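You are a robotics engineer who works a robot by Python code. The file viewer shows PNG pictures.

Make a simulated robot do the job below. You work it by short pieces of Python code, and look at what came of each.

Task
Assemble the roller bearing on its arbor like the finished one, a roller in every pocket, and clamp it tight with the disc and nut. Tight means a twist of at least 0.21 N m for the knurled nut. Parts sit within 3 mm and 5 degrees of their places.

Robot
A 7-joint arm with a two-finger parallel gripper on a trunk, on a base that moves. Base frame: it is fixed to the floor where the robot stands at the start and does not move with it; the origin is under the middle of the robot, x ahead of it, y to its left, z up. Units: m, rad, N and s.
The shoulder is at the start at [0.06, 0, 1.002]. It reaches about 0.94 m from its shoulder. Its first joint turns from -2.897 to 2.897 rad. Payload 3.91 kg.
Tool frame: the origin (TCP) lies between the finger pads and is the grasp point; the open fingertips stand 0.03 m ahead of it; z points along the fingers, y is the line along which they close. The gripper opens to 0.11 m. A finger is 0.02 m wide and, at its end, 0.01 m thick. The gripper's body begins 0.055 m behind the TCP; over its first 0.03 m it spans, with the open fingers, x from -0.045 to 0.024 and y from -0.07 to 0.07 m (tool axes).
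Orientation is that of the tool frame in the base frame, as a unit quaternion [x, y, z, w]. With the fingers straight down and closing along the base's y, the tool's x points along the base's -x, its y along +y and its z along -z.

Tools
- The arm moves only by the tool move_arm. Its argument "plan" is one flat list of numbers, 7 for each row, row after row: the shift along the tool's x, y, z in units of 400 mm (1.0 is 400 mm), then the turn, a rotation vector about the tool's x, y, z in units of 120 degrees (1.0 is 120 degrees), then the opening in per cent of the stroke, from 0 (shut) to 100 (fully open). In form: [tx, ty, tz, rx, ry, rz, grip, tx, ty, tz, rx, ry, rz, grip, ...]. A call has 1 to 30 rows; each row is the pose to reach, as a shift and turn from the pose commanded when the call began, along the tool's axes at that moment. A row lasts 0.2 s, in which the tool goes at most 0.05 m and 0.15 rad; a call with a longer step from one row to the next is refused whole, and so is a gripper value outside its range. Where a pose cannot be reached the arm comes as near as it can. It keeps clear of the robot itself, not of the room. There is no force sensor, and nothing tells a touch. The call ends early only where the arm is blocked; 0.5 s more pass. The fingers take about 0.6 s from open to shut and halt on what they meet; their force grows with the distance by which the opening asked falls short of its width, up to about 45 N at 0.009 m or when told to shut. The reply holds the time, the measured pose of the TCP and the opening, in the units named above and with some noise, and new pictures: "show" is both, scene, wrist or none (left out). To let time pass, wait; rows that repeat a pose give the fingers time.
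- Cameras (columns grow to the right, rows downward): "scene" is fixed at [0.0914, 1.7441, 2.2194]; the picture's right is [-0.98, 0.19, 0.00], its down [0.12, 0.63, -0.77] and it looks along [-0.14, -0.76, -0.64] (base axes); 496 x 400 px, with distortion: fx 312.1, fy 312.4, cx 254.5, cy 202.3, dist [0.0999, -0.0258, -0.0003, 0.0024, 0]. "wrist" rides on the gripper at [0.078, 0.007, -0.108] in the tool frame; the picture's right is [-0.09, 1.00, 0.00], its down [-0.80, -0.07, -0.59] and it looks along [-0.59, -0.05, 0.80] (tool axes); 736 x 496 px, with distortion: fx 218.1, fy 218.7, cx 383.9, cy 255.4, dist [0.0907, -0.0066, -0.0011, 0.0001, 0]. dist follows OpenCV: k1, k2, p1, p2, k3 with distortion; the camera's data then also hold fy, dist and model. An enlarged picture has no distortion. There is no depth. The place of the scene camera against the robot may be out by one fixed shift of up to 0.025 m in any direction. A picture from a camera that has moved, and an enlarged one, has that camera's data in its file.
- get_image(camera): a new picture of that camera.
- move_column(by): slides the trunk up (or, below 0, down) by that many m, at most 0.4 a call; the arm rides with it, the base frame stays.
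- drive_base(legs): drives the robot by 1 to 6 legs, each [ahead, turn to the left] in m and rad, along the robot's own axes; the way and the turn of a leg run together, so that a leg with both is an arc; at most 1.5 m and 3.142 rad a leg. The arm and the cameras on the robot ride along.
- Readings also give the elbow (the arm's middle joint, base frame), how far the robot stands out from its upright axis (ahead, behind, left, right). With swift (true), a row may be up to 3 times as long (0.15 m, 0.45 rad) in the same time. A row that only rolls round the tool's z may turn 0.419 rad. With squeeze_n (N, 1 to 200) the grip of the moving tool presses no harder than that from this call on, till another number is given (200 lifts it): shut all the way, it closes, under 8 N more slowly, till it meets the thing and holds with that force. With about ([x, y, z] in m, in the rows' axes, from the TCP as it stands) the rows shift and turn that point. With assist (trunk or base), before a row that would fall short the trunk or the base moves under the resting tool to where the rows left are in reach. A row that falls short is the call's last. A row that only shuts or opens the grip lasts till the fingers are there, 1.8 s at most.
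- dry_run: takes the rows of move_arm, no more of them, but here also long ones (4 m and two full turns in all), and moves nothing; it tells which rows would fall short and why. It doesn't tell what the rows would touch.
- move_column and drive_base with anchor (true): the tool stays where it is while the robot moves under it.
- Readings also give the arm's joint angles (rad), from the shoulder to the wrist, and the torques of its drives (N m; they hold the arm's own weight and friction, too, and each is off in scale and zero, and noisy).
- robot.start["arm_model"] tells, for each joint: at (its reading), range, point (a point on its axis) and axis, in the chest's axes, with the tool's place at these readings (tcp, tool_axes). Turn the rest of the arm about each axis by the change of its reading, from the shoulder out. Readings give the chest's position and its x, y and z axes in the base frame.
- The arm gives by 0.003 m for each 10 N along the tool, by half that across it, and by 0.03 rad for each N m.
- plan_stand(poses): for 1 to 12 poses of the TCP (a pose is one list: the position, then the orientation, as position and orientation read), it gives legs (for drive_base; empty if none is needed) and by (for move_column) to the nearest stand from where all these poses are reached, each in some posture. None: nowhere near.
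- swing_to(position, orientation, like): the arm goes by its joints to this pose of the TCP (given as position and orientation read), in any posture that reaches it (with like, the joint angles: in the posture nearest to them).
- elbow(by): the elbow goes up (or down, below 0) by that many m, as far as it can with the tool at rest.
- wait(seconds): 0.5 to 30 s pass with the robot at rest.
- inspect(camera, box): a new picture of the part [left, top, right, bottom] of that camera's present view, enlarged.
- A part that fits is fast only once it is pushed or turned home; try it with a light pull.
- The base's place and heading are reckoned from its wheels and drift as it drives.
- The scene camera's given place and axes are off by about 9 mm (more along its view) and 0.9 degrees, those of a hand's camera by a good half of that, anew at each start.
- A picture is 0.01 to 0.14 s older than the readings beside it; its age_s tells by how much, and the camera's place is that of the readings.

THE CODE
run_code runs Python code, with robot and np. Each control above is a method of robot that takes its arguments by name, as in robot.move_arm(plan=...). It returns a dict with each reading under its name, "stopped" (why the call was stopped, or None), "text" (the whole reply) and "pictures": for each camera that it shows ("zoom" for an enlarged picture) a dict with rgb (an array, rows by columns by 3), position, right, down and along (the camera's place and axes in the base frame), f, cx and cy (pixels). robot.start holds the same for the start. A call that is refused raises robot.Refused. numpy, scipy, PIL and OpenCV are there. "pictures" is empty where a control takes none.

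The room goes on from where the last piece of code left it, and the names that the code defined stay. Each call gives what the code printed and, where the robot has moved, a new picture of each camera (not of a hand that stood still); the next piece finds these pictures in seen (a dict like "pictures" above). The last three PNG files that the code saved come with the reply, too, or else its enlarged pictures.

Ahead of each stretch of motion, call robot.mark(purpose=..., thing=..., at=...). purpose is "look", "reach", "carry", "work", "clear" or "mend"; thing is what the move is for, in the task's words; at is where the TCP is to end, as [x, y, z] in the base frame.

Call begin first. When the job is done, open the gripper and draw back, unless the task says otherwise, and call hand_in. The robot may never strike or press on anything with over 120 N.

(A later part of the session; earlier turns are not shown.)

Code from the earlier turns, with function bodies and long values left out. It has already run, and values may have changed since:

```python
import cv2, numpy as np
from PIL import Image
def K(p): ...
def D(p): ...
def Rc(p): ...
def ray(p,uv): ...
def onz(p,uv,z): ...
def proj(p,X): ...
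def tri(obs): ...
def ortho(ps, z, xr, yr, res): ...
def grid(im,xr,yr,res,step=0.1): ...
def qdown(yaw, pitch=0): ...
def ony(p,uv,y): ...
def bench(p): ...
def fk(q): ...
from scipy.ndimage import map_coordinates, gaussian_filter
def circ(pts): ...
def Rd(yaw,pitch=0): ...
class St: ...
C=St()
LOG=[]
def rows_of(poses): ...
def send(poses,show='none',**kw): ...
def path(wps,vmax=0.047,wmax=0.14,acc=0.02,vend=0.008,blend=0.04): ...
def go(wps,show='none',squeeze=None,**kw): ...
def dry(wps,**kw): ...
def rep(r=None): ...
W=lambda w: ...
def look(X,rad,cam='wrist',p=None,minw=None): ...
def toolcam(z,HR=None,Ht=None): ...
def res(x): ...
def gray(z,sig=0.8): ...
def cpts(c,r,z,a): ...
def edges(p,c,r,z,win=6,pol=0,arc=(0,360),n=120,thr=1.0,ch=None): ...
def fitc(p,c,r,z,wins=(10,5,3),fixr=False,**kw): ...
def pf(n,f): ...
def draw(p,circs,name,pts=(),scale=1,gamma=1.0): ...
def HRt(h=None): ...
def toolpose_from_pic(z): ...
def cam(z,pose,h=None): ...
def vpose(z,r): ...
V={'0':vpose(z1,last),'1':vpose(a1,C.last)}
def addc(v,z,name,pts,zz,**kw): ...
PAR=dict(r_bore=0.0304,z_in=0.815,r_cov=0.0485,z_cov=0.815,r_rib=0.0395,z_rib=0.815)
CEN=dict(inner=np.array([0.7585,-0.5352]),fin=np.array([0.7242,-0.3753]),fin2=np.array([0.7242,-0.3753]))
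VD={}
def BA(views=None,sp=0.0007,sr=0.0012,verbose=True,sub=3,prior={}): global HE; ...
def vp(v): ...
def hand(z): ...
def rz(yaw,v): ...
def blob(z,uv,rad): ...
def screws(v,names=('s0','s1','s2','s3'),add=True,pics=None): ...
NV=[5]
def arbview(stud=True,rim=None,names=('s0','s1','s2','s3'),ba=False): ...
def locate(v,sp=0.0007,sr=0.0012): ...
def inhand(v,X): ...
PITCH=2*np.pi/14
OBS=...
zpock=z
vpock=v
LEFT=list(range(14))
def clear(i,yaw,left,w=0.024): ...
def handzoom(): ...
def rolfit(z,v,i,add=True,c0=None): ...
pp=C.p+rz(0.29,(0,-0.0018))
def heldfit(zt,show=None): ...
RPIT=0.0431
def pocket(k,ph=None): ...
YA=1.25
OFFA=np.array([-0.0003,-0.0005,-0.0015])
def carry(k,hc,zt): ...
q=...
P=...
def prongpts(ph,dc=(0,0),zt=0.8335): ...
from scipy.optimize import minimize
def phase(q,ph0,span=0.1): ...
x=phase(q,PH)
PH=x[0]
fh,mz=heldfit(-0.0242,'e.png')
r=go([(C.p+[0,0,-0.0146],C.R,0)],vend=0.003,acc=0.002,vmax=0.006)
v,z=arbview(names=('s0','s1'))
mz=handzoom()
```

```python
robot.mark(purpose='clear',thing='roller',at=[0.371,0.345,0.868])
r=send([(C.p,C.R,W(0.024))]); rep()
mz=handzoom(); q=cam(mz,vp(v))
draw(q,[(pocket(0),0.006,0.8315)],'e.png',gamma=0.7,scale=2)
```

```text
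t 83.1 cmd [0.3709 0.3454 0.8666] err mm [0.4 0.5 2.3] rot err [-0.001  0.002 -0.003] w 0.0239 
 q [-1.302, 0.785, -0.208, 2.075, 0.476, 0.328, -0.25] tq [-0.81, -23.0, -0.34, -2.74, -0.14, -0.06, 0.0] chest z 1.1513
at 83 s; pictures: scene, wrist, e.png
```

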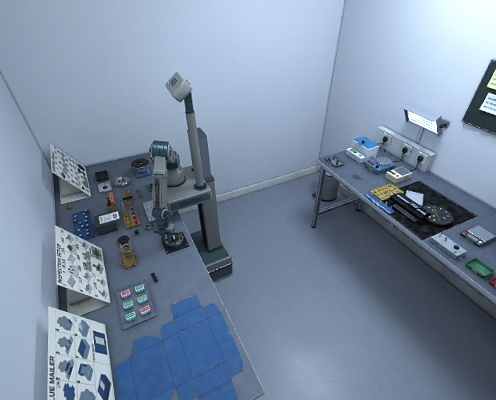

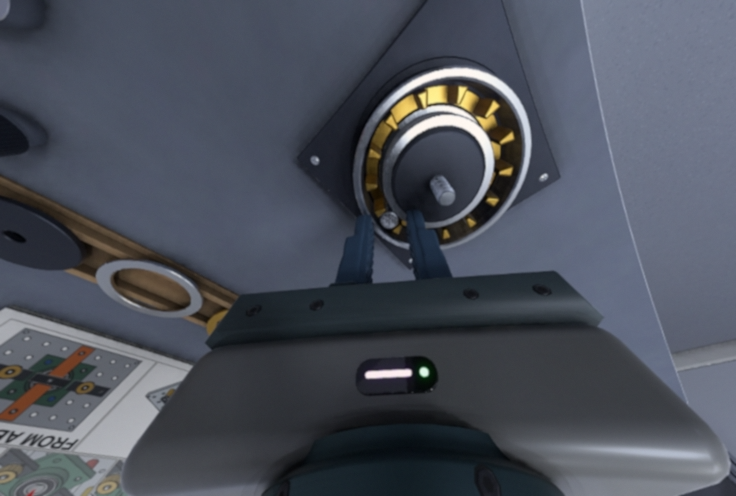

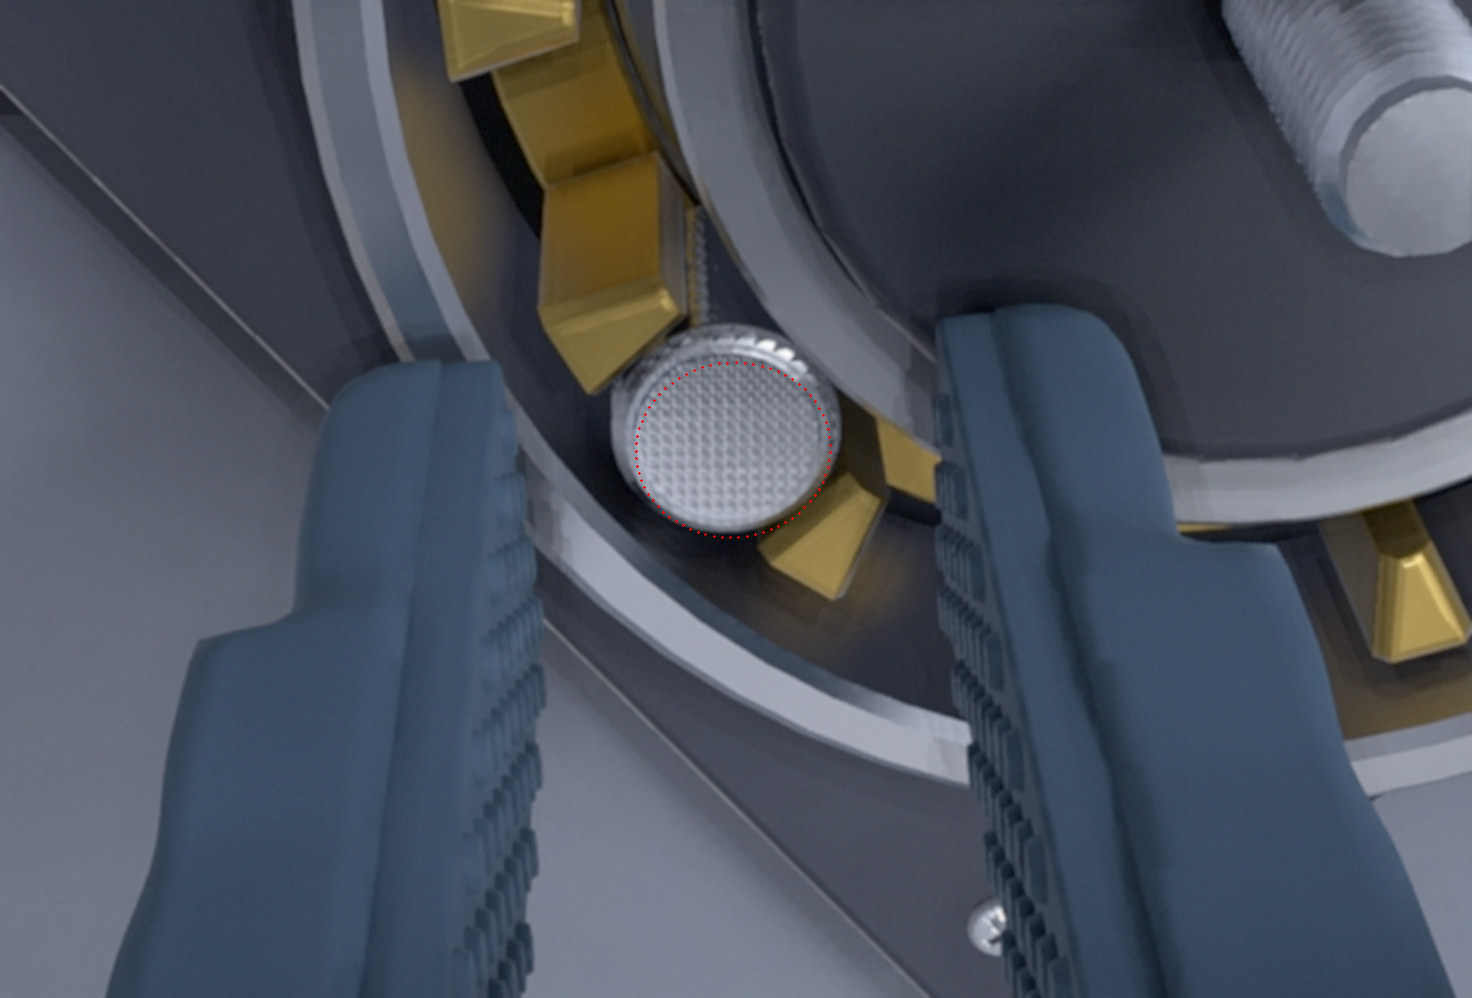

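```python
import io,contextlib
def quiet(f,*a,**k):
    with contextlib.redirect_stdout(io.StringIO()): return f(*a,**k)
OFFR=np.array([-0.0005,0.0,-0.002]); DONE=[0]; SHOTS=[]
def topfit(z,q,c0,zt,wins=(26,10,4),ch=(1,0,0)):
    return fitc(q,c0,0.00688,zt,pol=-1,ch=ch,wins=wins,n=48,fixr=True,thr=0.8)
def ncc_shift(a,b,uv,rad=42,srch=40):
    A=a['rgb'][...,0].astype(np.float32);B=b['rgb'][...,0].astype(np.float32);u,v=int(uv[0]),int(uv[1])
    T=A[v-rad-12:v+rad+18,u-rad:u+rad];S=B[v-rad-12-srch:v+rad+18+srch,u-rad-srch:u+rad+srch]
    m=cv2.matchTemplate(S,T,cv2.TM_CCOEFF_NORMED);k=np.unravel_index(m.argmax(),m.shape); return np.array([k[1]-srch,k[0]-srch]),m.max()
def fetch(i):
    ys=np.array([0.29,0.4,0.5,0.6,0.7,0.8,0.2,0.1]); cl=np.array([min(clear(i,y,LEFT),0.007) for y in ys]); yaw=ys[np.argmax(cl-1e-6*np.arange(8))]
    tgt=np.r_[CEN['R%d'%i],PAR['z_rol']+0.0238]
    robot.mark(purpose='reach',thing='roller',at=[float(x) for x in tgt]); tgt=tgt+OFFR
    mid=(C.p[:2]+tgt[:2])/2+np.array([0.02,0.03]); g=W(0.024)
    r=go([(np.r_[C.p[:2],0.95],C.R,g),(np.r_[mid,0.975],Rd((yaw+YA)/2),g),(np.r_[tgt[:2],0.975],Rd(yaw),g),(tgt,Rd(yaw),g)],blend=[0.04,0.1,0.045],vend=0.006)
    assert not r['stopped']
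    z=handzoom(); p,R=vpose(z,r); zt=PAR['z_rol']-p[2]; c0=Rd(0).apply(R.inv().apply(np.r_[CEN['R%d'%i],PAR['z_rol']]-p))[:2]
    f=topfit(z,hand(z),c0,zt,wins=(18,8,3))
    print('R%d yaw %.2f clear %.1f'%(i,yaw,clear(i,yaw,LEFT)*1e3),'true-cmd',np.round((p-C.p)*1e3,1),'expected',np.round(c0*1e3,1),'seen',np.round(f['c']*1e3,1),'zt %.1f n %d'%(zt*1e3,f['n']))
    C.dbg=z
    assert f['n']>=24 and np.linalg.norm(f['c']-c0)<0.003 and abs(f['c'][1])<0.004
    d=np.zeros(3)
    if abs(f['c'][1])>0.0012: d+=rz(yaw,(0,f['c'][1]*0.7))
    if abs(f['c'][0])>0.003: d+=rz(yaw,(f['c'][0]*0.7,0))
    if zt<-0.0252 or zt>-0.022: d[2]=zt+0.0238
    rows=[(C.p+d,C.R,W(0.021))] if d.any() else []
    r=send(rows+[(C.p+d,C.R,0)],squeeze_n=20)
    z2=handzoom(); p2,_=vpose(z2,r); zt=((PAR['z_rol']-p2[2])+(zt-d[2]))/2
    f=topfit(z2,hand(z2),(f['c'][0]-rz(-yaw,d)[0],-0.0001),zt,wins=(10,5,3))
    print('  width',r['width'],'held',np.round(f['c']*1e3,2),'zt %.1f n %d'%(zt*1e3,f['n'])); C.dbg=z2
    assert 0.0115<r['width']<0.0145 and f['n']>=20 and abs(f['c'][1])<0.0009
    C.held=(np.array([f['c'][0],-0.0001]),zt,z2); LEFT.remove(i)
def bearing_locate():
    global PH
    v=str(NV[0]);NV[0]+=1
    z=look(np.r_[CEN['arb'],0.84],0.058); V[v]=vpose(z,C.last); ob=quiet(screws,v)
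    q=cam(z,vp(v)); f=fitc(q,CEN['arb'],PAR['r_stud'],PAR['z_stud'],pol=-1,wins=(9,4,2),n=40); names=[o[2][0] for o in ob]
    if f['n']>28 and abs(f['r']-PAR['r_stud'])<0.00025 and np.linalg.norm(f['c']-CEN['arb'])<0.0025: OBS.append((v,z,('arb','r_stud','z_stud'),f['e'])); names.append('stud')
    quiet(locate,v); q=cam(z,vp(v))
    fo=fitc(q,CEN['arb'],0.0511,0.8365,pol=1,wins=(3,2),thr=1.5,fixr=True)
    x=quiet(phase,q,PH,0.06)
    print('  located by',names,'adj',np.round(VD[v][3:]*1e3,1),'true-cmd',np.round((vp(v)[0]-C.p)*1e3,1),'outer ring off',np.round((fo['c']-CEN['arb'])*1e3,2),fo['n'],'phase %.3f'%x[0],np.round(x[1:]*1e3,1))
    assert len(names)>=2 and abs(x[0]-PH)<0.05
    PH=x[0]; return v,z,x[1:]
def insert(k):
    hc,zt,z0=C.held
    quiet(carry,k,hc,zt); assert not C.last['stopped']
    z1_=handzoom(); uv=proj(hand(z0),np.r_[hc,zt]); s,m=ncc_shift(z0,z1_,uv); print('  in-grip shift px',s,'ncc %.2f'%m,'w',C.last['width']); C.dbg=z1_
    assert np.abs(s).max()<=5 and C.last['width']>0.0115
    for it in range(3):
        v,z,dc=bearing_locate(); a=PH+PITCH*(k+0.5); t=np.array([-np.sin(a),np.cos(a)])
        e=inhand(v,np.r_[pocket(k)+0.5*t*(t@dc),0.8335])[:2]-hc; print('  pocket',k,'error in hand',np.round(e*1e3,2))
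        if np.linalg.norm(e)<0.0016: break
        send([(C.p+rz(YA,e*0.7),C.R,0)])
    else: raise AssertionError('no line-up')
    d=rz(YA,e*0.7) if np.linalg.norm(e)>0.0005 else np.zeros(3); dz=0.868-vp(v)[0][2]
    r=send([(C.p+d+[0,0,dz*f_],C.R,0) for f_ in (0.15,0.45,0.8,1.0)])
    z2=handzoom(); p,_=vpose(z2,r); s,m=ncc_shift(z1_,z2,uv); C.dbg=z2
    print('  down: z %.4f'%p[2],'shift px',s,'ncc %.2f'%m,'tq',r['joint torques'][1:4])
    assert p[2]<0.8705 and np.abs(s).max()<=6
    robot.mark(purpose='clear',thing='roller',at=[float(x) for x in C.p])
    r=send([(C.p,C.R,W(0.024))]); DONE.append(k)
    z3_=handzoom(); s,m=ncc_shift(z2,z3_,uv-[0,0],rad=36,srch=70)
    pe=proj(hand(z3_),np.r_[hc,0.8305-p[2]])-uv; print('  released: top moved px',s,'expected',np.round(pe),'ncc %.2f'%m); C.dbg=z3_
    SHOTS.append(np.hstack([(255*(a_['rgb'][60:400,220:510]/255.)**0.7).astype(np.uint8) for a_ in (z0,z1_,z2,z3_)]))
    assert abs(s[1]-pe[1])<14
def shots():
    if SHOTS: Image.fromarray(np.vstack(SHOTS)).save('shots.png'); SHOTS.clear()
    else: Image.fromarray(C.dbg['rgb']).save('dbg.png')
try:
    fetch(7); insert(7)
finally: shots()
```

```text
R7 yaw 0.29 clear 15.2 true-cmd [ 0.9 -1.2  2.8] expected [-0.1  1.2] seen [-0.4  1.6] zt -24.6 n 44
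  width 0.0128 held [-0.94 -0.2 ] zt -24.0 n 35
  in-grip shift px [0 0] ncc 0.65 w 0.0128
  located by ['s0', 's1', 's2', 'stud'] adj [-0.1 -0.8 -0.1] true-cmd [-4.   0.8  2.9] outer ring off [-0.16 -0.06] 69 phase 0.119 [-0.8 -1.1]
  pocket 7 error in hand [ 1.36 -4.16]
  located by ['s0', 's1', 's2'] adj [-0.9  0.9  0.1] true-cmd [-2.1  0.5  1.2] outer ring off [-0.15 -0.08] 64 phase 0.117 [-0.7 -1.1]
  pocket 7 error in hand [0.11 0.66]
  down: z 0.8728 shift px [2 2] ncc 0.44 tq [-14.81, -1.04, -2.01]
Traceback (most recent call last):
  File "code52", line 73, in <module>
    fetch(7); insert(7)
              ~~~~~~^^^
  File "code52", line 62, in insert
    assert p[2]<0.8705 and np.abs(s).max()<=6
           ^^^^^^^^^^^^^^^^^^^^^^^^^^^^^^^^^^
AssertionError
at 96 s; pictures: scene, wrist, dbg.png
```

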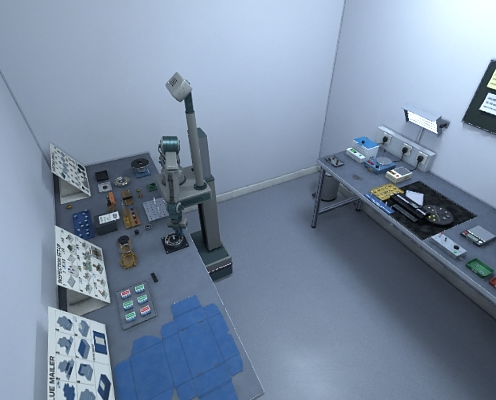

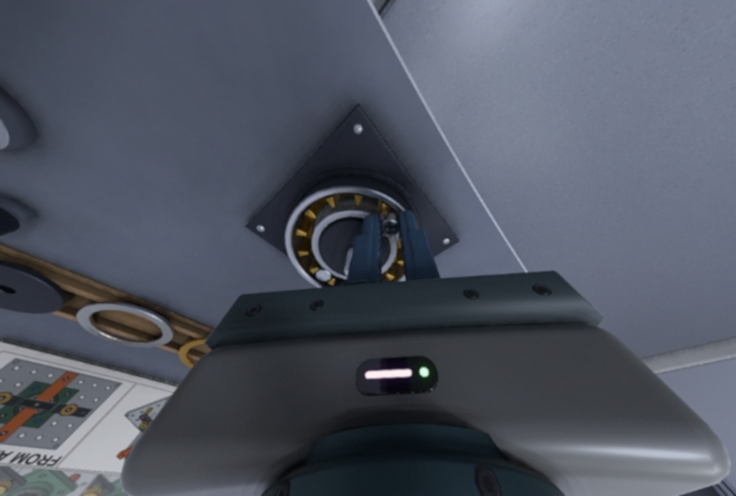

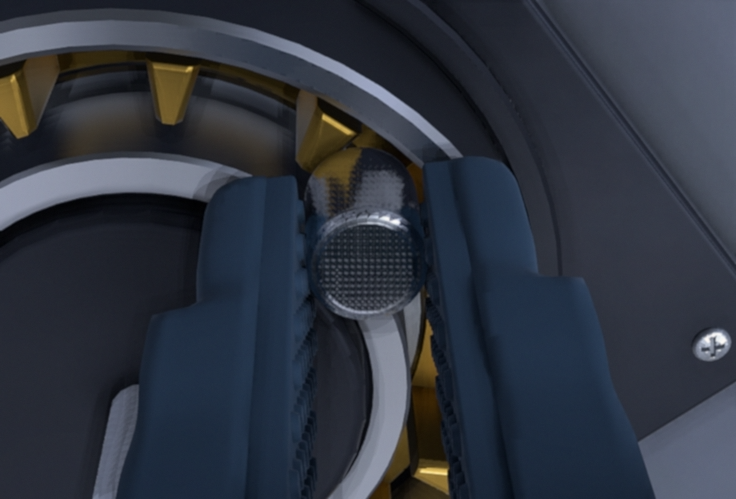

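```python
rep()
v,z,dc=bearing_locate(); hc,zt,z0=C.held
e=inhand(v,np.r_[pocket(7),0.8335])[:2]-hc; a=PH+PITCH*7.5; ew=rz(YA,e)[:2]
print('err hand',e*1e3,'radial',ew@[np.cos(a),np.sin(a)]*1e3,'tang',ew@[-np.sin(a),np.cos(a)]*1e3, vp(v)[0])
mz=handzoom(); q=cam(mz,vp(v))
draw(hand(mz),[(hc,0.007,zt),(hc,0.007,zt-0.0182)],'e.png',gamma=0.6,scale=2)
q=cam(z,vp(v)); draw(q,[(CEN['arb'],0.0511,0.8365),(pocket(7),0.007,0.8305),(CEN['arb'],0.036,0.8305),(CEN['arb'],0.030,0.8305)],'d.png',scale=2,gamma=0.6)
for l in LOG[-6:]: print(l[0],np.round((np.array(l[3]['position'])-l[0])*1e3,1),l[3]['joint angles'],l[3]['time_s'])
```

```text
t 95.5 cmd [0.2933 0.3168 0.8668] err mm [-2.1  0.3  5.8] rot err [-0.002  0.006 -0.   ] w 0.013 
 q [-1.473, 0.737, -0.185, 2.187, 0.524, 0.26, -0.126] tq [-0.07, -14.81, -1.04, -2.01, -0.32, -0.48, 0.02] chest z 1.152
  located by ['s0', 's1', 's2'] adj [0.8 0.1 0.7] true-cmd [-0.4 -0.5  6.8] outer ring off [-0.16 -0.1 ] 47 phase 0.119 [-0.7 -1.1]
err hand [0.756  2.2481] radial 1.304581237994794 tang -1.9807576611036481 [0.2929 0.3163 0.8736]
[0.3709 0.3454 0.8666] [0.4 0.5 2.3] [-1.302, 0.785, -0.208, 2.075, 0.476, 0.328, -0.25] 83.1
[0.9628 0.0197 0.8431] [ 0.2 -0.7  2. ] [-0.096, 1.276, -0.515, 1.054, 0.618, 0.951, -0.457] 87.9
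[0.9625 0.0208 0.8431] [ 0.5 -1.1  1.3] [-0.098, 1.278, -0.515, 1.052, 0.618, 0.949, -0.454] 88.9
[0.2906 0.3166 0.881 ] [-5.   2.1  2.6] [-1.513, 0.71, -0.213, 2.19, 0.52, 0.286, -0.103] 93.8
[0.2937 0.3166 0.881 ] [-2.  -0.6  0.2] [-1.496, 0.714, -0.206, 2.192, 0.518, 0.281, -0.115] 94.4
[0.2933 0.3168 0.8668] [-2.1  0.3  5.8] [-1.473, 0.737, -0.185, 2.187, 0.524, 0.26, -0.126] 95.5
at 96 s; pictures: e.png, d.png
```

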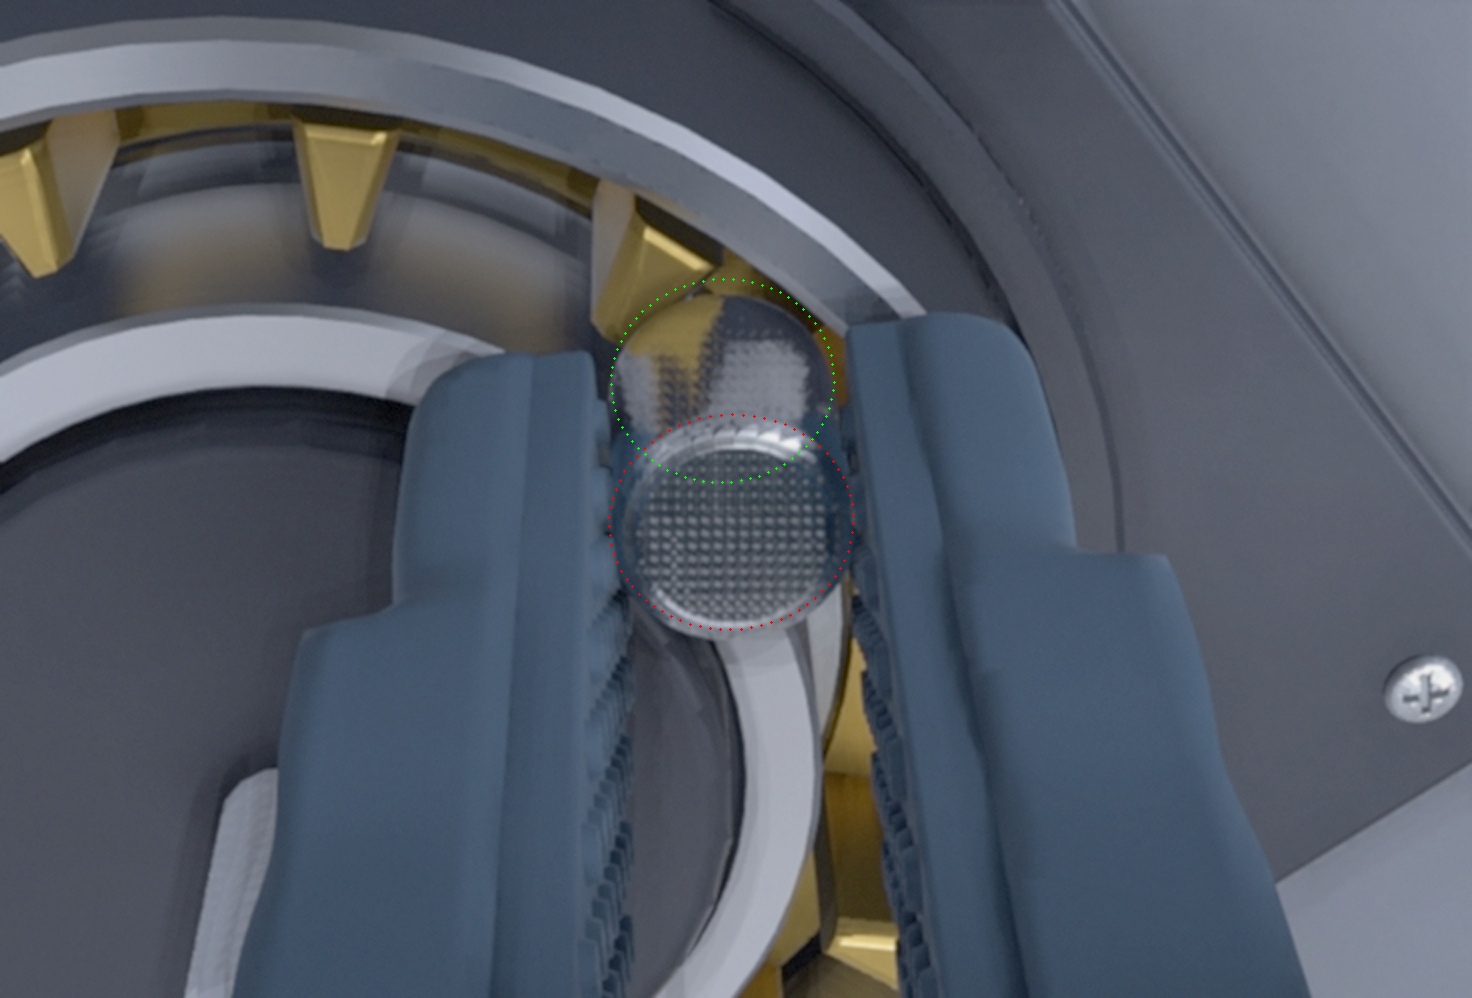

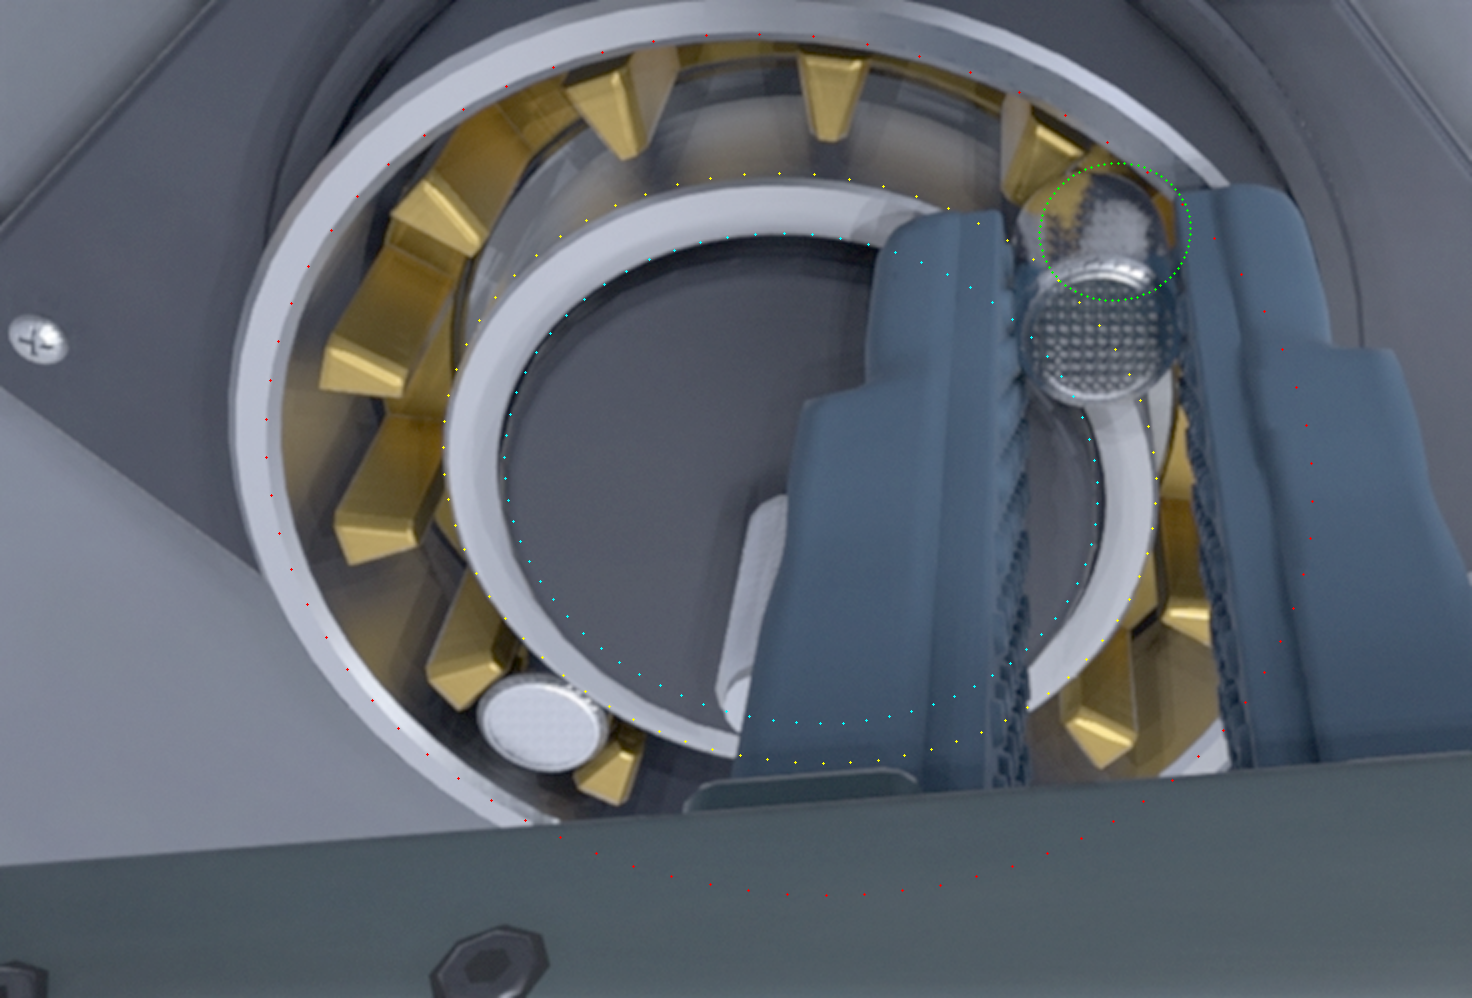

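```python
robot.mark(purpose='mend',thing='roller',at=[0.291,0.317,0.868])
r=send([(C.p+[-0.0003,0.0001,0.005],C.R,0),(C.p+[-0.0023,0.0006,0.007],C.R,0),(C.p+[-0.0023,0.0006,0.007],C.R,0)]); rep()
v,z,dc=bearing_locate()
e=inhand(v,np.r_[pocket(7),0.8335])[:2]-hc; a=PH+PITCH*7.5; ew=rz(YA,e)[:2]
print('err hand',e*1e3,'radial',ew@[np.cos(a),np.sin(a)]*1e3,'tang',ew@[-np.sin(a),np.cos(a)]*1e3, vp(v)[0])
mz=handzoom(); draw(hand(mz),[(hc,0.007,zt),(hc,0.007,zt-0.0182)],'e.png',gamma=0.6,scale=2)
```

```text
t 96.2 cmd [0.291  0.3174 0.8738] err mm [ 0.  -0.1  0.8] rot err [-0.001  0.004 -0.   ] w 0.013 
 q [-1.484, 0.731, -0.19, 2.189, 0.522, 0.264, -0.119] tq [-0.72, -21.51, -0.67, -2.14, -0.24, 0.06, 0.06] chest z 1.1507
  located by ['s0', 's1', 's2'] adj [ 0.1 -0.5 -0.3] true-cmd [ 0.8 -0.7  0.5] outer ring off [-0.16 -0.13] 50 phase 0.119 [-0.7 -1.2]
err hand [0.5629 1.2089] radial 0.6052425141990869 tang -1.188265912999875 [0.2918 0.3168 0.8743]
at 96 s; pictures: scene, wrist, e.png
```

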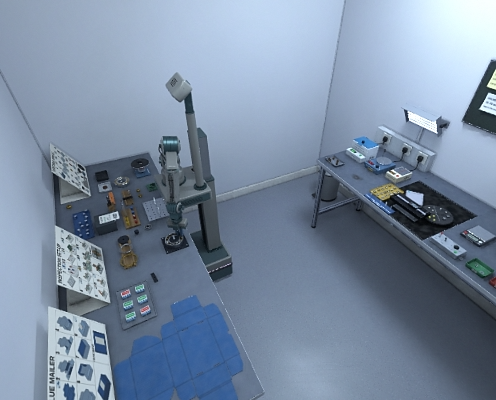

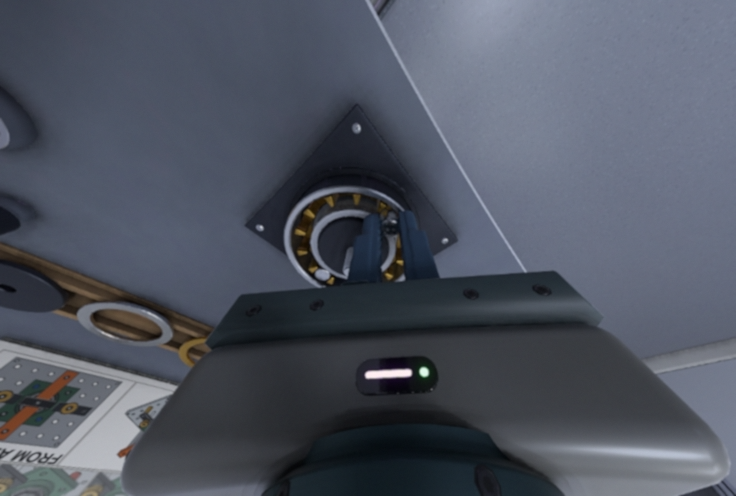

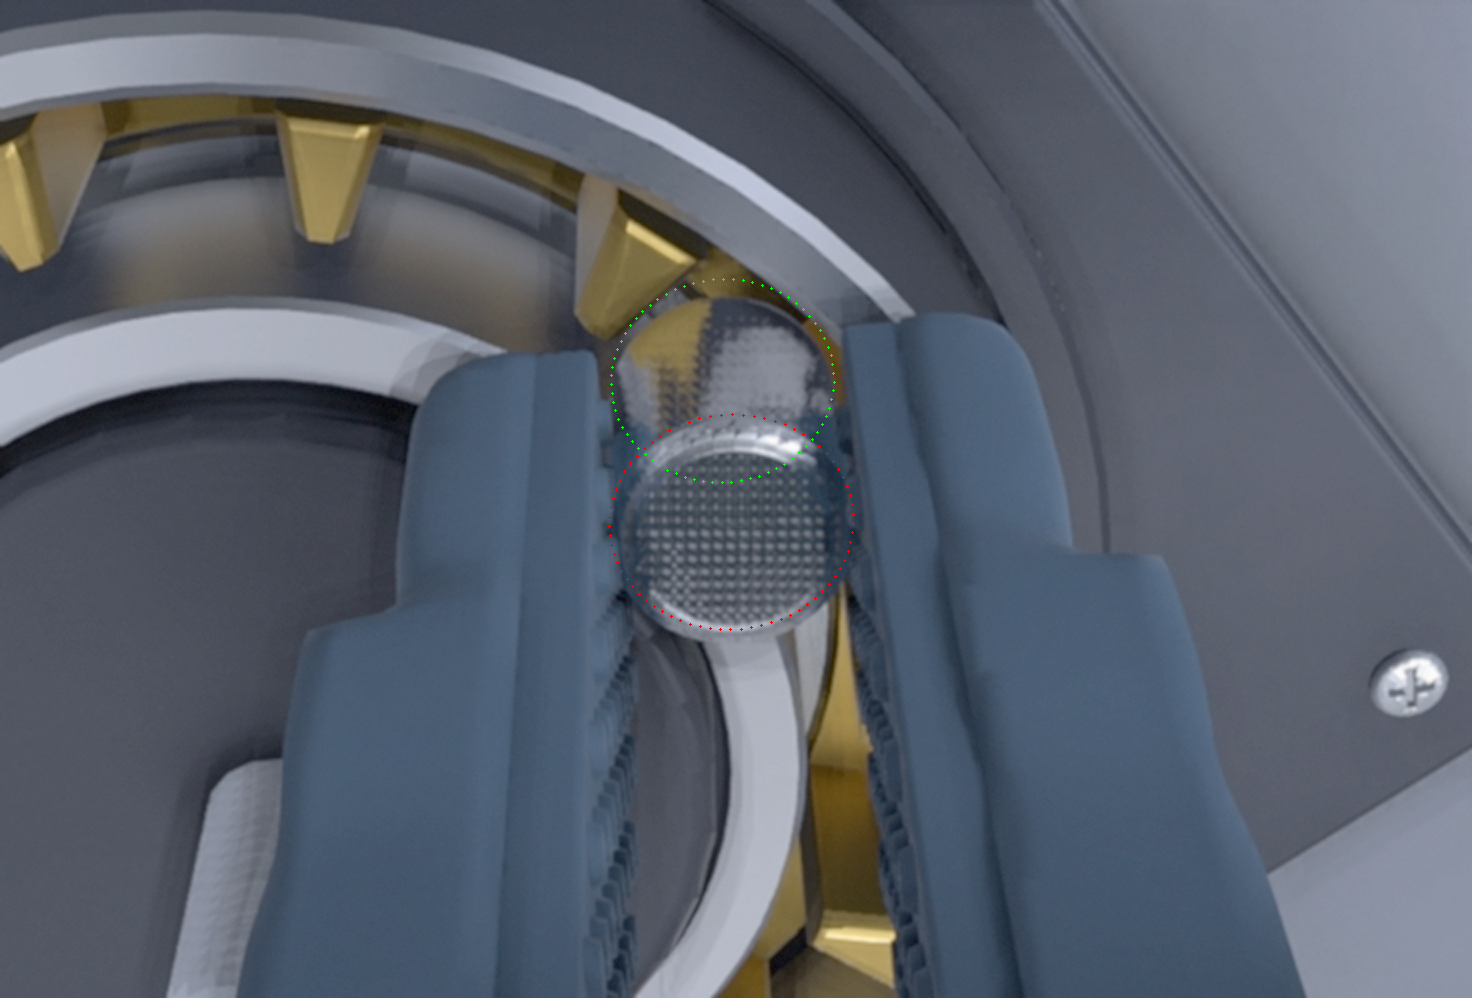

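```python
d=rz(YA,(-0.0006,0.0014)); z1_=mz
r=send([(C.p+d,C.R,0),(C.p+d+[0,0,-0.002],C.R,0),(C.p+d+[0,0,-0.005],C.R,0),(C.p+d+[0,0,-0.0068],C.R,0)]); rep()
v,z,dc=bearing_locate()
e=inhand(v,np.r_[pocket(7),0.8335])[:2]-hc; print('err hand',e*1e3, vp(v)[0])
mz=handzoom(); draw(hand(mz),[(hc,0.007,zt),(hc,0.007,zt-0.0182)],'e.png',gamma=0.6,scale=2)
```

```text
t 97.3 cmd [0.2895 0.3173 0.867 ] err mm [-1.3 -0.2  1.3] rot err [ 0.     0.003 -0.   ] w 0.013 
 q [-1.482, 0.747, -0.183, 2.183, 0.525, 0.251, -0.117] tq [-0.72, -21.3, 1.49, -2.35, 0.05, 0.1, 0.0] chest z 1.1509
  located by ['s0', 's1', 's2'] adj [0.5 0.1 1. ] true-cmd [ 0.5 -0.2  2.4] outer ring off [-0.03  0.12] 43 phase 0.118 [-0.8 -1.1]
err hand [ 0.9009 -0.5174] [0.29   0.3171 0.8694]
at 97 s; pictures: scene, wrist, e.png
```

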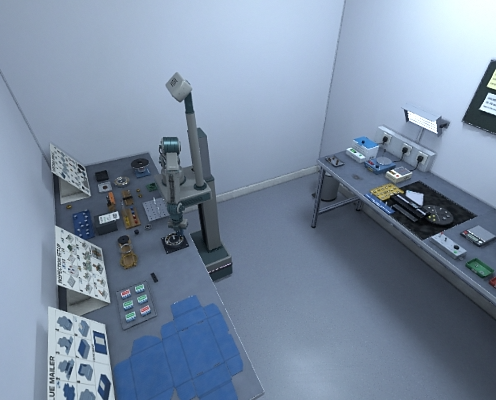

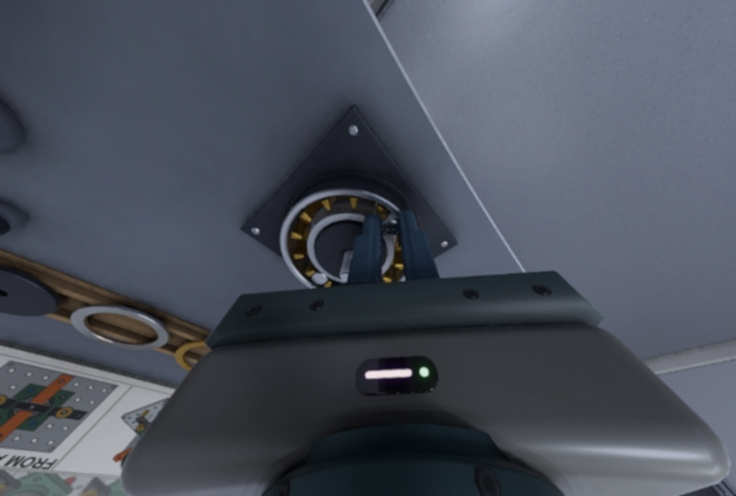

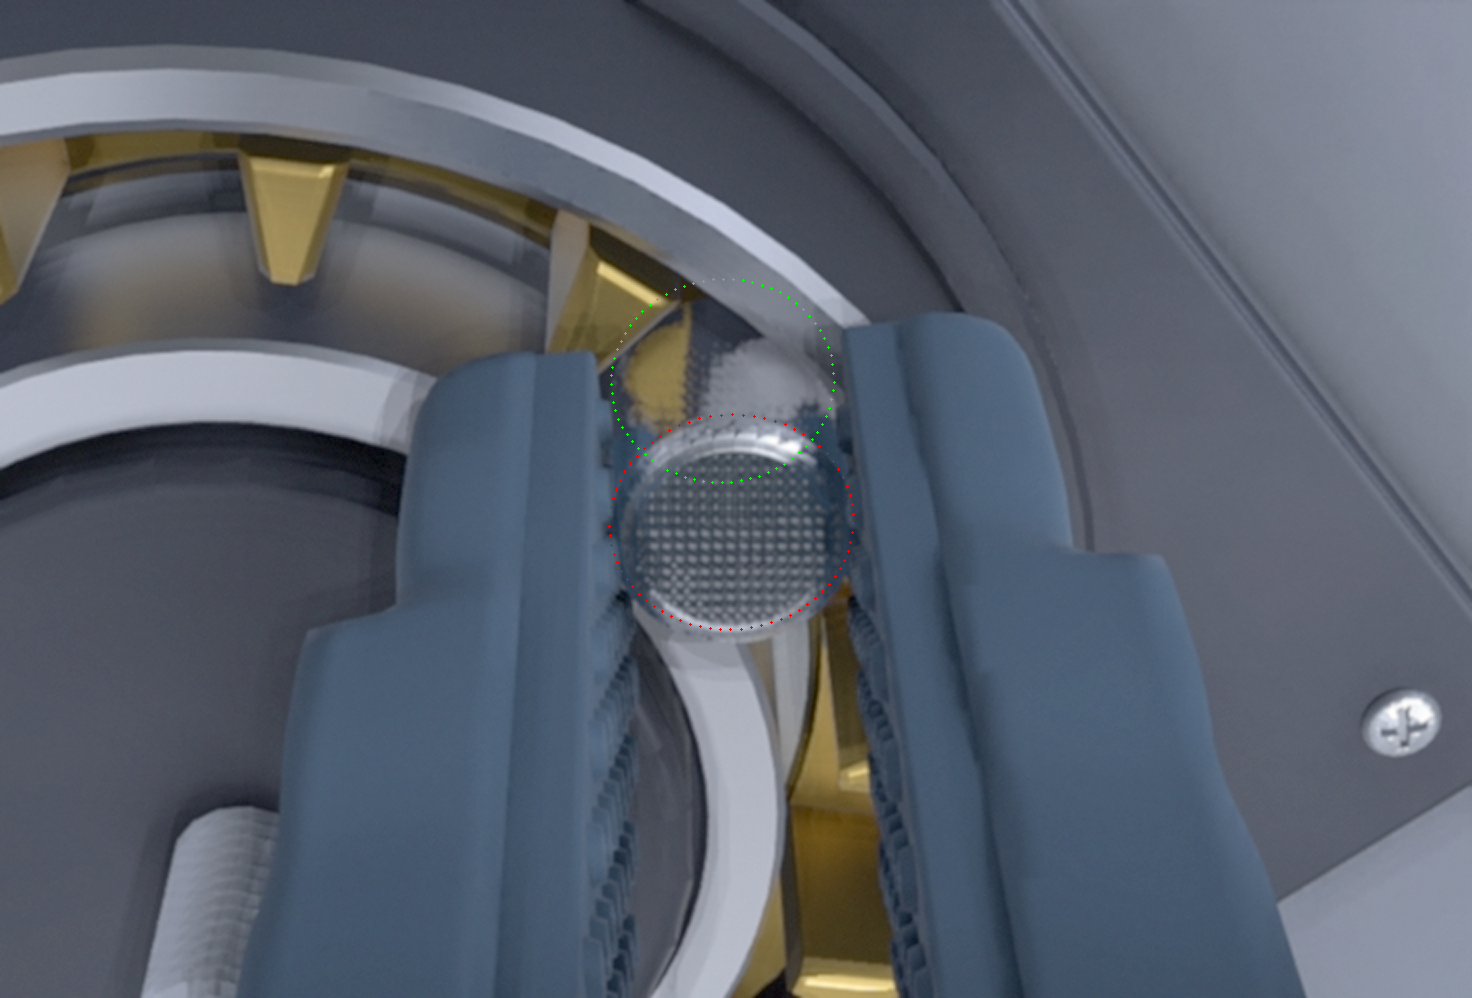

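```python
robot.mark(purpose='clear',thing='roller',at=[float(x) for x in C.p])
z2=mz; r=send([(C.p,C.R,W(0.024))]); DONE.append(7)
z3_=handzoom(); uv=proj(hand(z0),np.r_[hc,zt]); s,m=ncc_shift(z2,z3_,uv,rad=36,srch=70); print(s,m,proj(hand(z3_),np.r_[hc,0.8305-0.869])-uv)
draw(cam(z3_,vp(v)),[(pocket(7),0.006,0.8305)],'e.png',gamma=0.7)
OFFA=np.array([-0.0005,0.0,-0.0017]); BIAS=0.00035
def aim(k,dc=(0,0)):
    a=PH+PITCH*(k+0.5); u=np.array([np.cos(a),np.sin(a)]); t=np.array([-u[1],u[0]])
    return pocket(k)+BIAS*u+0.7*t*(t@np.array(dc))
def path_tail(wps,tail,**kw):
    tgt,R,g=wps[-1]
    return path(wps[:-1]+[(tgt+[0,0,tail[0]],R,g)],**kw)+[(tgt+[0,0,h],R,g) for h in tail[1:]]
def carry(k,hc,zt):
    tgt=np.r_[aim(k,C.dc),0.839-(zt-0.019)]-rz(YA,hc)+OFFA
    robot.mark(purpose='carry',thing='roller',at=[float(tgt[0]),float(tgt[1]),0.868])
    mid=(C.p[:2]*0.5+tgt[:2]*0.5)+np.array([0.02,0.03])
    ymid=(C.R*Rd(0).inv()).as_rotvec()[2]*0.5+YA*0.5
    ps=path_tail([(np.r_[C.p[:2],0.975],C.R,0),(np.r_[mid,0.975],Rd(ymid),0),(np.r_[tgt[:2],0.935],Rd(YA),0),(tgt,Rd(YA),0)],[0.014,0.008,0.0045,0.0022,0.0009,0],blend=[0.04,0.1,0.03],vend=0.011,acc=0.013)
    assert len(ps)<=30,len(ps)
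    send(ps)
C.dc=dc
def insert(k,skip_carry=False):
    hc,zt,z0=C.held
    if not skip_carry: carry(k,hc,zt); assert not C.last['stopped']
    z1_=handzoom(); uv=proj(hand(z0),np.r_[hc,zt]); s,m=ncc_shift(z0,z1_,uv); print('  in-grip shift px',s,'ncc %.2f'%m,'w',C.last['width']); C.dbg=z1_
    assert np.abs(s).max()<=5 and C.last['width']>0.0115
    for it in range(3):
        v,z,dc=bearing_locate(); C.dc=dc
        e=rz(YA,inhand(v,np.r_[aim(k,dc),0.8335])[:2]-hc); tr=np.r_[(vp(v)[0]-C.p+OFFA)[:2],0]
        d=e+0.5*tr; print('  pocket',k,'error',np.round(e[:2]*1e3,2),'unsettled',np.round(tr[:2]*1e3,2))
        if np.linalg.norm(e)<0.0016: break
        send([(C.p+d*0.7+[0,0,-0.0003],C.R,0),(C.p+d*0.7+[0,0,-0.0006],C.R,0)])
    else: raise AssertionError('no line-up')
    if np.linalg.norm(d)<0.0003: d=d*0
    dz=0.8682-vp(v)[0][2]
    r=send([(C.p+d+[0,0,dz*f_],C.R,0) for f_ in (0.15,0.45,0.8,1.0)])
    z2=handzoom(); p,_=vpose(z2,r); s,m=ncc_shift(z1_,z2,uv); C.dbg=z2
    print('  down: z %.4f'%p[2],'true-cmd',np.round((p-C.p)*1e3,1),'shift px',s,'ncc %.2f'%m,'tq',r['joint torques'][1:4])
    assert p[2]<0.8708 and np.abs(s).max()<=6
    robot.mark(purpose='clear',thing='roller',at=[float(x) for x in C.p])
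    r=send([(C.p,C.R,W(0.024))]); DONE.append(k)
    z3_=handzoom(); s,m=ncc_shift(z2,z3_,uv-[0,0],rad=36,srch=70)
    pe=proj(hand(z3_),np.r_[hc,0.8305-p[2]])-uv; print('  released: top moved px',s,'expected',np.round(pe),'ncc %.2f'%m); C.dbg=z3_
    SHOTS.append(np.hstack([(255*(a_['rgb'][60:400,220:510]/255.)**0.7).astype(np.uint8) for a_ in (z0,z1_,z2,z3_)]))
    assert abs(s[1]-pe[1])<14
```

```text
[-70  70] 0.3915295 [ -3.5642 -57.3302]
at 98 s; pictures: scene, wrist, e.png
```

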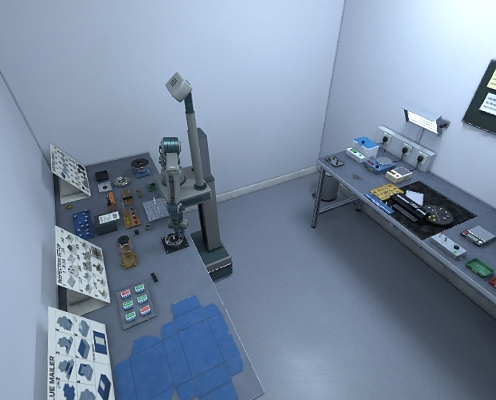

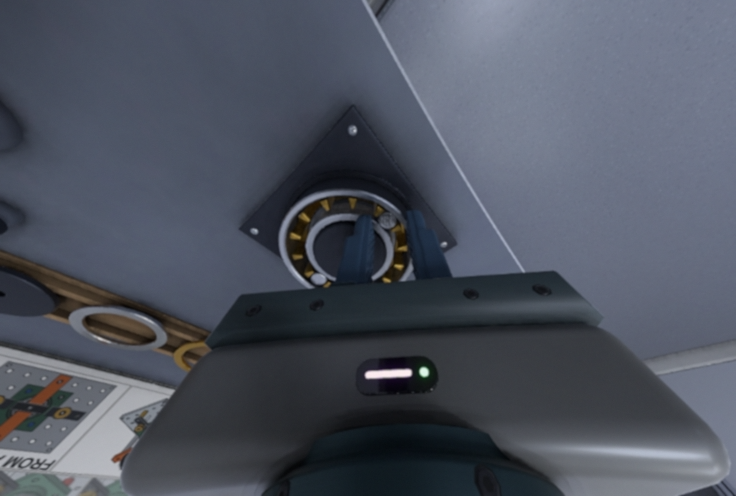

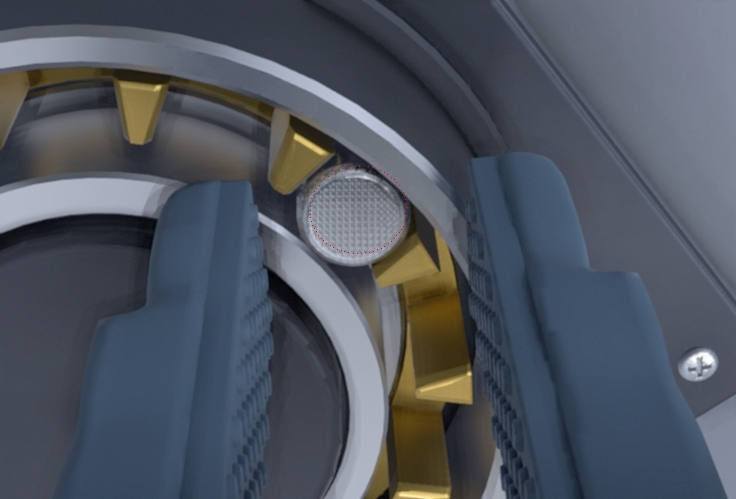

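```python
def find_top(q,c0,zt,rng=(0.003,0.003),step=0.0002,r=0.0069):
    g=gray(q,1.0); a=np.linspace(0,2*np.pi,48,endpoint=False); U=np.c_[np.cos(a),np.sin(a)]
    dx,dy=np.meshgrid(np.arange(-rng[0],rng[0]+1e-9,step),np.arange(-rng[1],rng[1]+1e-9,step)); cs=np.array(c0)[:2]+np.c_[dx.ravel(),dy.ravel()]
    def samp(rr):
        X=(cs[:,None,:]+rr*U[None]).reshape(-1,2); uv=proj(q,np.c_[X,np.full(len(X),zt)])
        return np.stack([map_coordinates(g[...,i],uv.T[::-1],order=1,mode='nearest') for i in range(3)],-1).reshape(len(cs),48,3)
    d=np.linalg.norm(samp(r-0.00025)-samp(r+0.00025),axis=2); sc=np.tanh(d/35).mean(1); k=sc.argmax()
    return cs[k],sc[k]
print(find_top(cam(z3_,vp(v)),pocket(7),0.8305)[0]-pocket(7),[ (np.round(find_top(hand(z_),hc,zt,rng=(0.003,0.0006))[0]*1e3,2)) for z_ in (z0,z1_,z2)],hc)
def insert(k,skip_carry=False):
    hc,zt,z0=C.held
    top=lambda z_:find_top(hand(z_),hc,zt,rng=(0.004,0.0004))[0]
    if not skip_carry: carry(k,hc,zt); assert not C.last['stopped']
    z1_=handzoom(); s=top(z1_)-hc; print('  in-grip shift mm',np.round(s*1e3,1),'w',C.last['width']); C.dbg=z1_
    assert abs(s[0])<0.0009 and C.last['width']>0.0115
    for it in range(3):
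        v,z,dc=bearing_locate(); C.dc=dc
        e=rz(YA,inhand(v,np.r_[aim(k,dc),0.8335])[:2]-hc); tr=np.r_[(vp(v)[0]-C.p+OFFA)[:2],0]
        d=e+0.5*tr; print('  pocket',k,'error',np.round(e[:2]*1e3,2),'unsettled',np.round(tr[:2]*1e3,2))
        if np.linalg.norm(e)<0.0016: break
        send([(C.p+d*0.7+[0,0,-0.0003],C.R,0),(C.p+d*0.7+[0,0,-0.0006],C.R,0)])
    else: raise AssertionError('no line-up')
    if np.linalg.norm(d)<0.0003: d=d*0
    dz=0.8682-vp(v)[0][2]
    r=send([(C.p+d+[0,0,dz*f_],C.R,0) for f_ in (0.15,0.45,0.8,1.0)])
    z2=handzoom(); p,_=vpose(z2,r); s=top(z2)-hc; C.dbg=z2
    print('  down: z %.4f'%p[2],'true-cmd',np.round((p-C.p)*1e3,1),'shift mm',np.round(s*1e3,1),'tq',r['joint torques'][1:4])
    assert p[2]<0.8708 and abs(s[0])<0.0013
    robot.mark(purpose='clear',thing='roller',at=[float(x) for x in C.p])
    r=send([(C.p,C.R,W(0.024))]); DONE.append(k)
    z3_=handzoom(); C.dbg=z3_
    SHOTS.append(np.hstack([(255*(a_['rgb'][60:400,220:510]/255.)**0.7).astype(np.uint8) for a_ in (z0,z1_,z2,z3_)]))
    v,z,dc=quiet(bearing_locate); C.dc=dc
    c,sc=find_top(cam(z3_,vp(v)),pocket(k),0.8305,rng=(0.004,0.004)); o=rz(-YA,c-pocket(k))[:2]
    print('  released: top off pocket (hand axes) mm',np.round(o*1e3,1),'score %.2f'%sc,'phase %.3f'%PH,'tool off',np.round((inhand(v,np.r_[pocket(k),0.8335])[:2]-hc)*1e3,1))
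    assert np.linalg.norm(o)<0.0022
try:
    fetch(6); insert(3)
finally: shots()
```

```text
[0.0012 0.0002] [array([-1.14,  0.1 ]), array([-0.74, -0.3 ]), array([-0.74, -0.3 ])] [-0.0009 -0.0001]
R6 yaw 0.29 clear 35.5 true-cmd [ 1.3 -2.5  0.3] expected [-0.   2.6] seen [-0.5  1.7] zt -22.1 n 46
  width 0.013 held [-0.44 -0.14] zt -22.3 n 35
  in-grip shift mm [-0.4  0. ] w 0.013
  located by ['s0', 's1'] adj [-0.1  1.1  0.6] true-cmd [-0.3  0.1  2. ] outer ring off [-0.5  -0.07] 82 phase 0.120 [-0.5 -0.8]
  pocket 3 error [0.93 0.06] unsettled [-0.8  0.1]
  down: z 0.8681 true-cmd [-0.4  0.3  1.9] shift mm [-0.6 -0.2] tq [-21.7, -0.41, -3.25]
  released: top off pocket (hand axes) mm [ 0.4 -0.1] score 0.73 phase 0.122 tool off [-0.7 -0.5]
at 111 s; pictures: scene, wrist, shots.png
```

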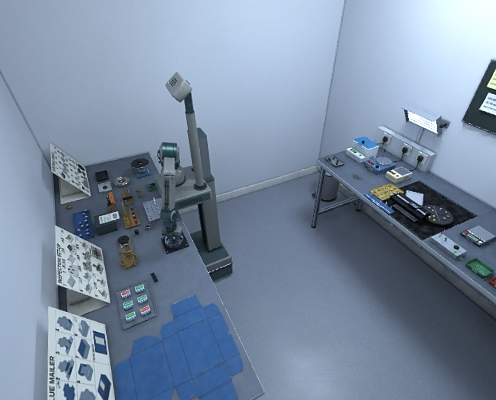

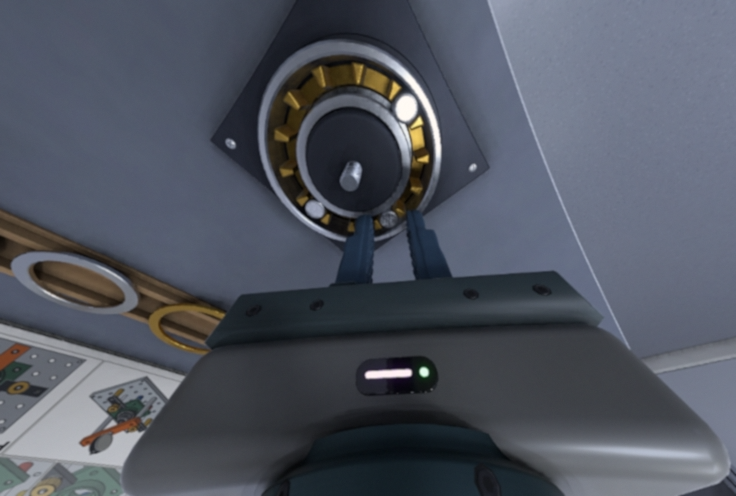

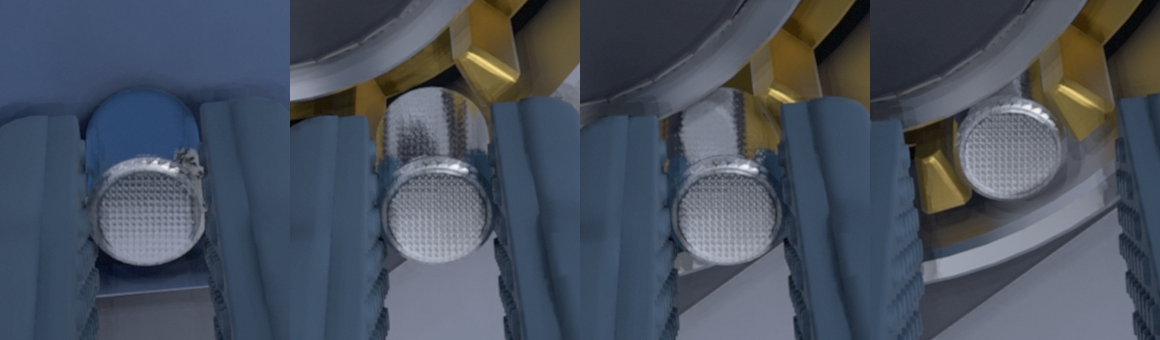

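```python
OFFR=np.array([-0.0007,0.0013,-0.0017])
try:
    fetch(3); insert(10)
    fetch(2); insert(12)
finally: shots()
print(LEFT,DONE)
```

```text
R3 yaw 0.29 clear 10.9 true-cmd [ 0.6 -1.5  2.3] expected [0.2 0.2] seen [0.2 0.4] zt -24.4 n 41
  width 0.0126 held [0.02 0.16] zt -24.3 n 34
  in-grip shift mm [-0.2 -0.2] w 0.0126
  located by ['s0', 's1', 's2'] adj [ 0.2 -0.9  0.5] true-cmd [ 0.7 -0.6  2.1] outer ring off [ 0.2  -0.22] 46 phase 0.120 [-0.5 -1.3]
  pocket 10 error [-0.05  0.84] unsettled [ 0.23 -0.65]
  down: z 0.8680 true-cmd [1.8 0.3 1.9] shift mm [-0.2 -0.2] tq [-19.31, -0.64, -1.81]
  released: top off pocket (hand axes) mm [0.4 0.1] score 0.84 phase 0.131 tool off [-0.6  0.4]
R2 yaw 0.29 clear 10.8 true-cmd [ 1.2 -1.2  1.9] expected [-0.4  0.1] seen [-0.3  0.9] zt -24.0 n 25
  width 0.0128 held [-0.77 -0.15] zt -23.4 n 34
  in-grip shift mm [-0.4 -0.2] w 0.0128
  located by ['s0', 's1', 's2', 'stud'] adj [ 0.5 -0.4  0.1] true-cmd [ 0.5 -0.4  1.6] outer ring off [ 0.19 -0.49] 83 phase 0.132 [ 0.2 -0.8]
  pocket 12 error [0.19 0.66] unsettled [ 0.05 -0.37]
  down: z 0.8678 true-cmd [0.5 0.1 1.2] shift mm [-0.4 -0.2] tq [-20.69, -0.93, -2.22]
  released: top off pocket (hand axes) mm [0. 0.] score 0.83 phase 0.130 tool off [-0.   1.1]
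[0, 1, 5, 8, 9, 10, 11, 12, 13] [0, 7, 3, 10, 12]
at 137 s; pictures: scene, wrist, shots.png
```

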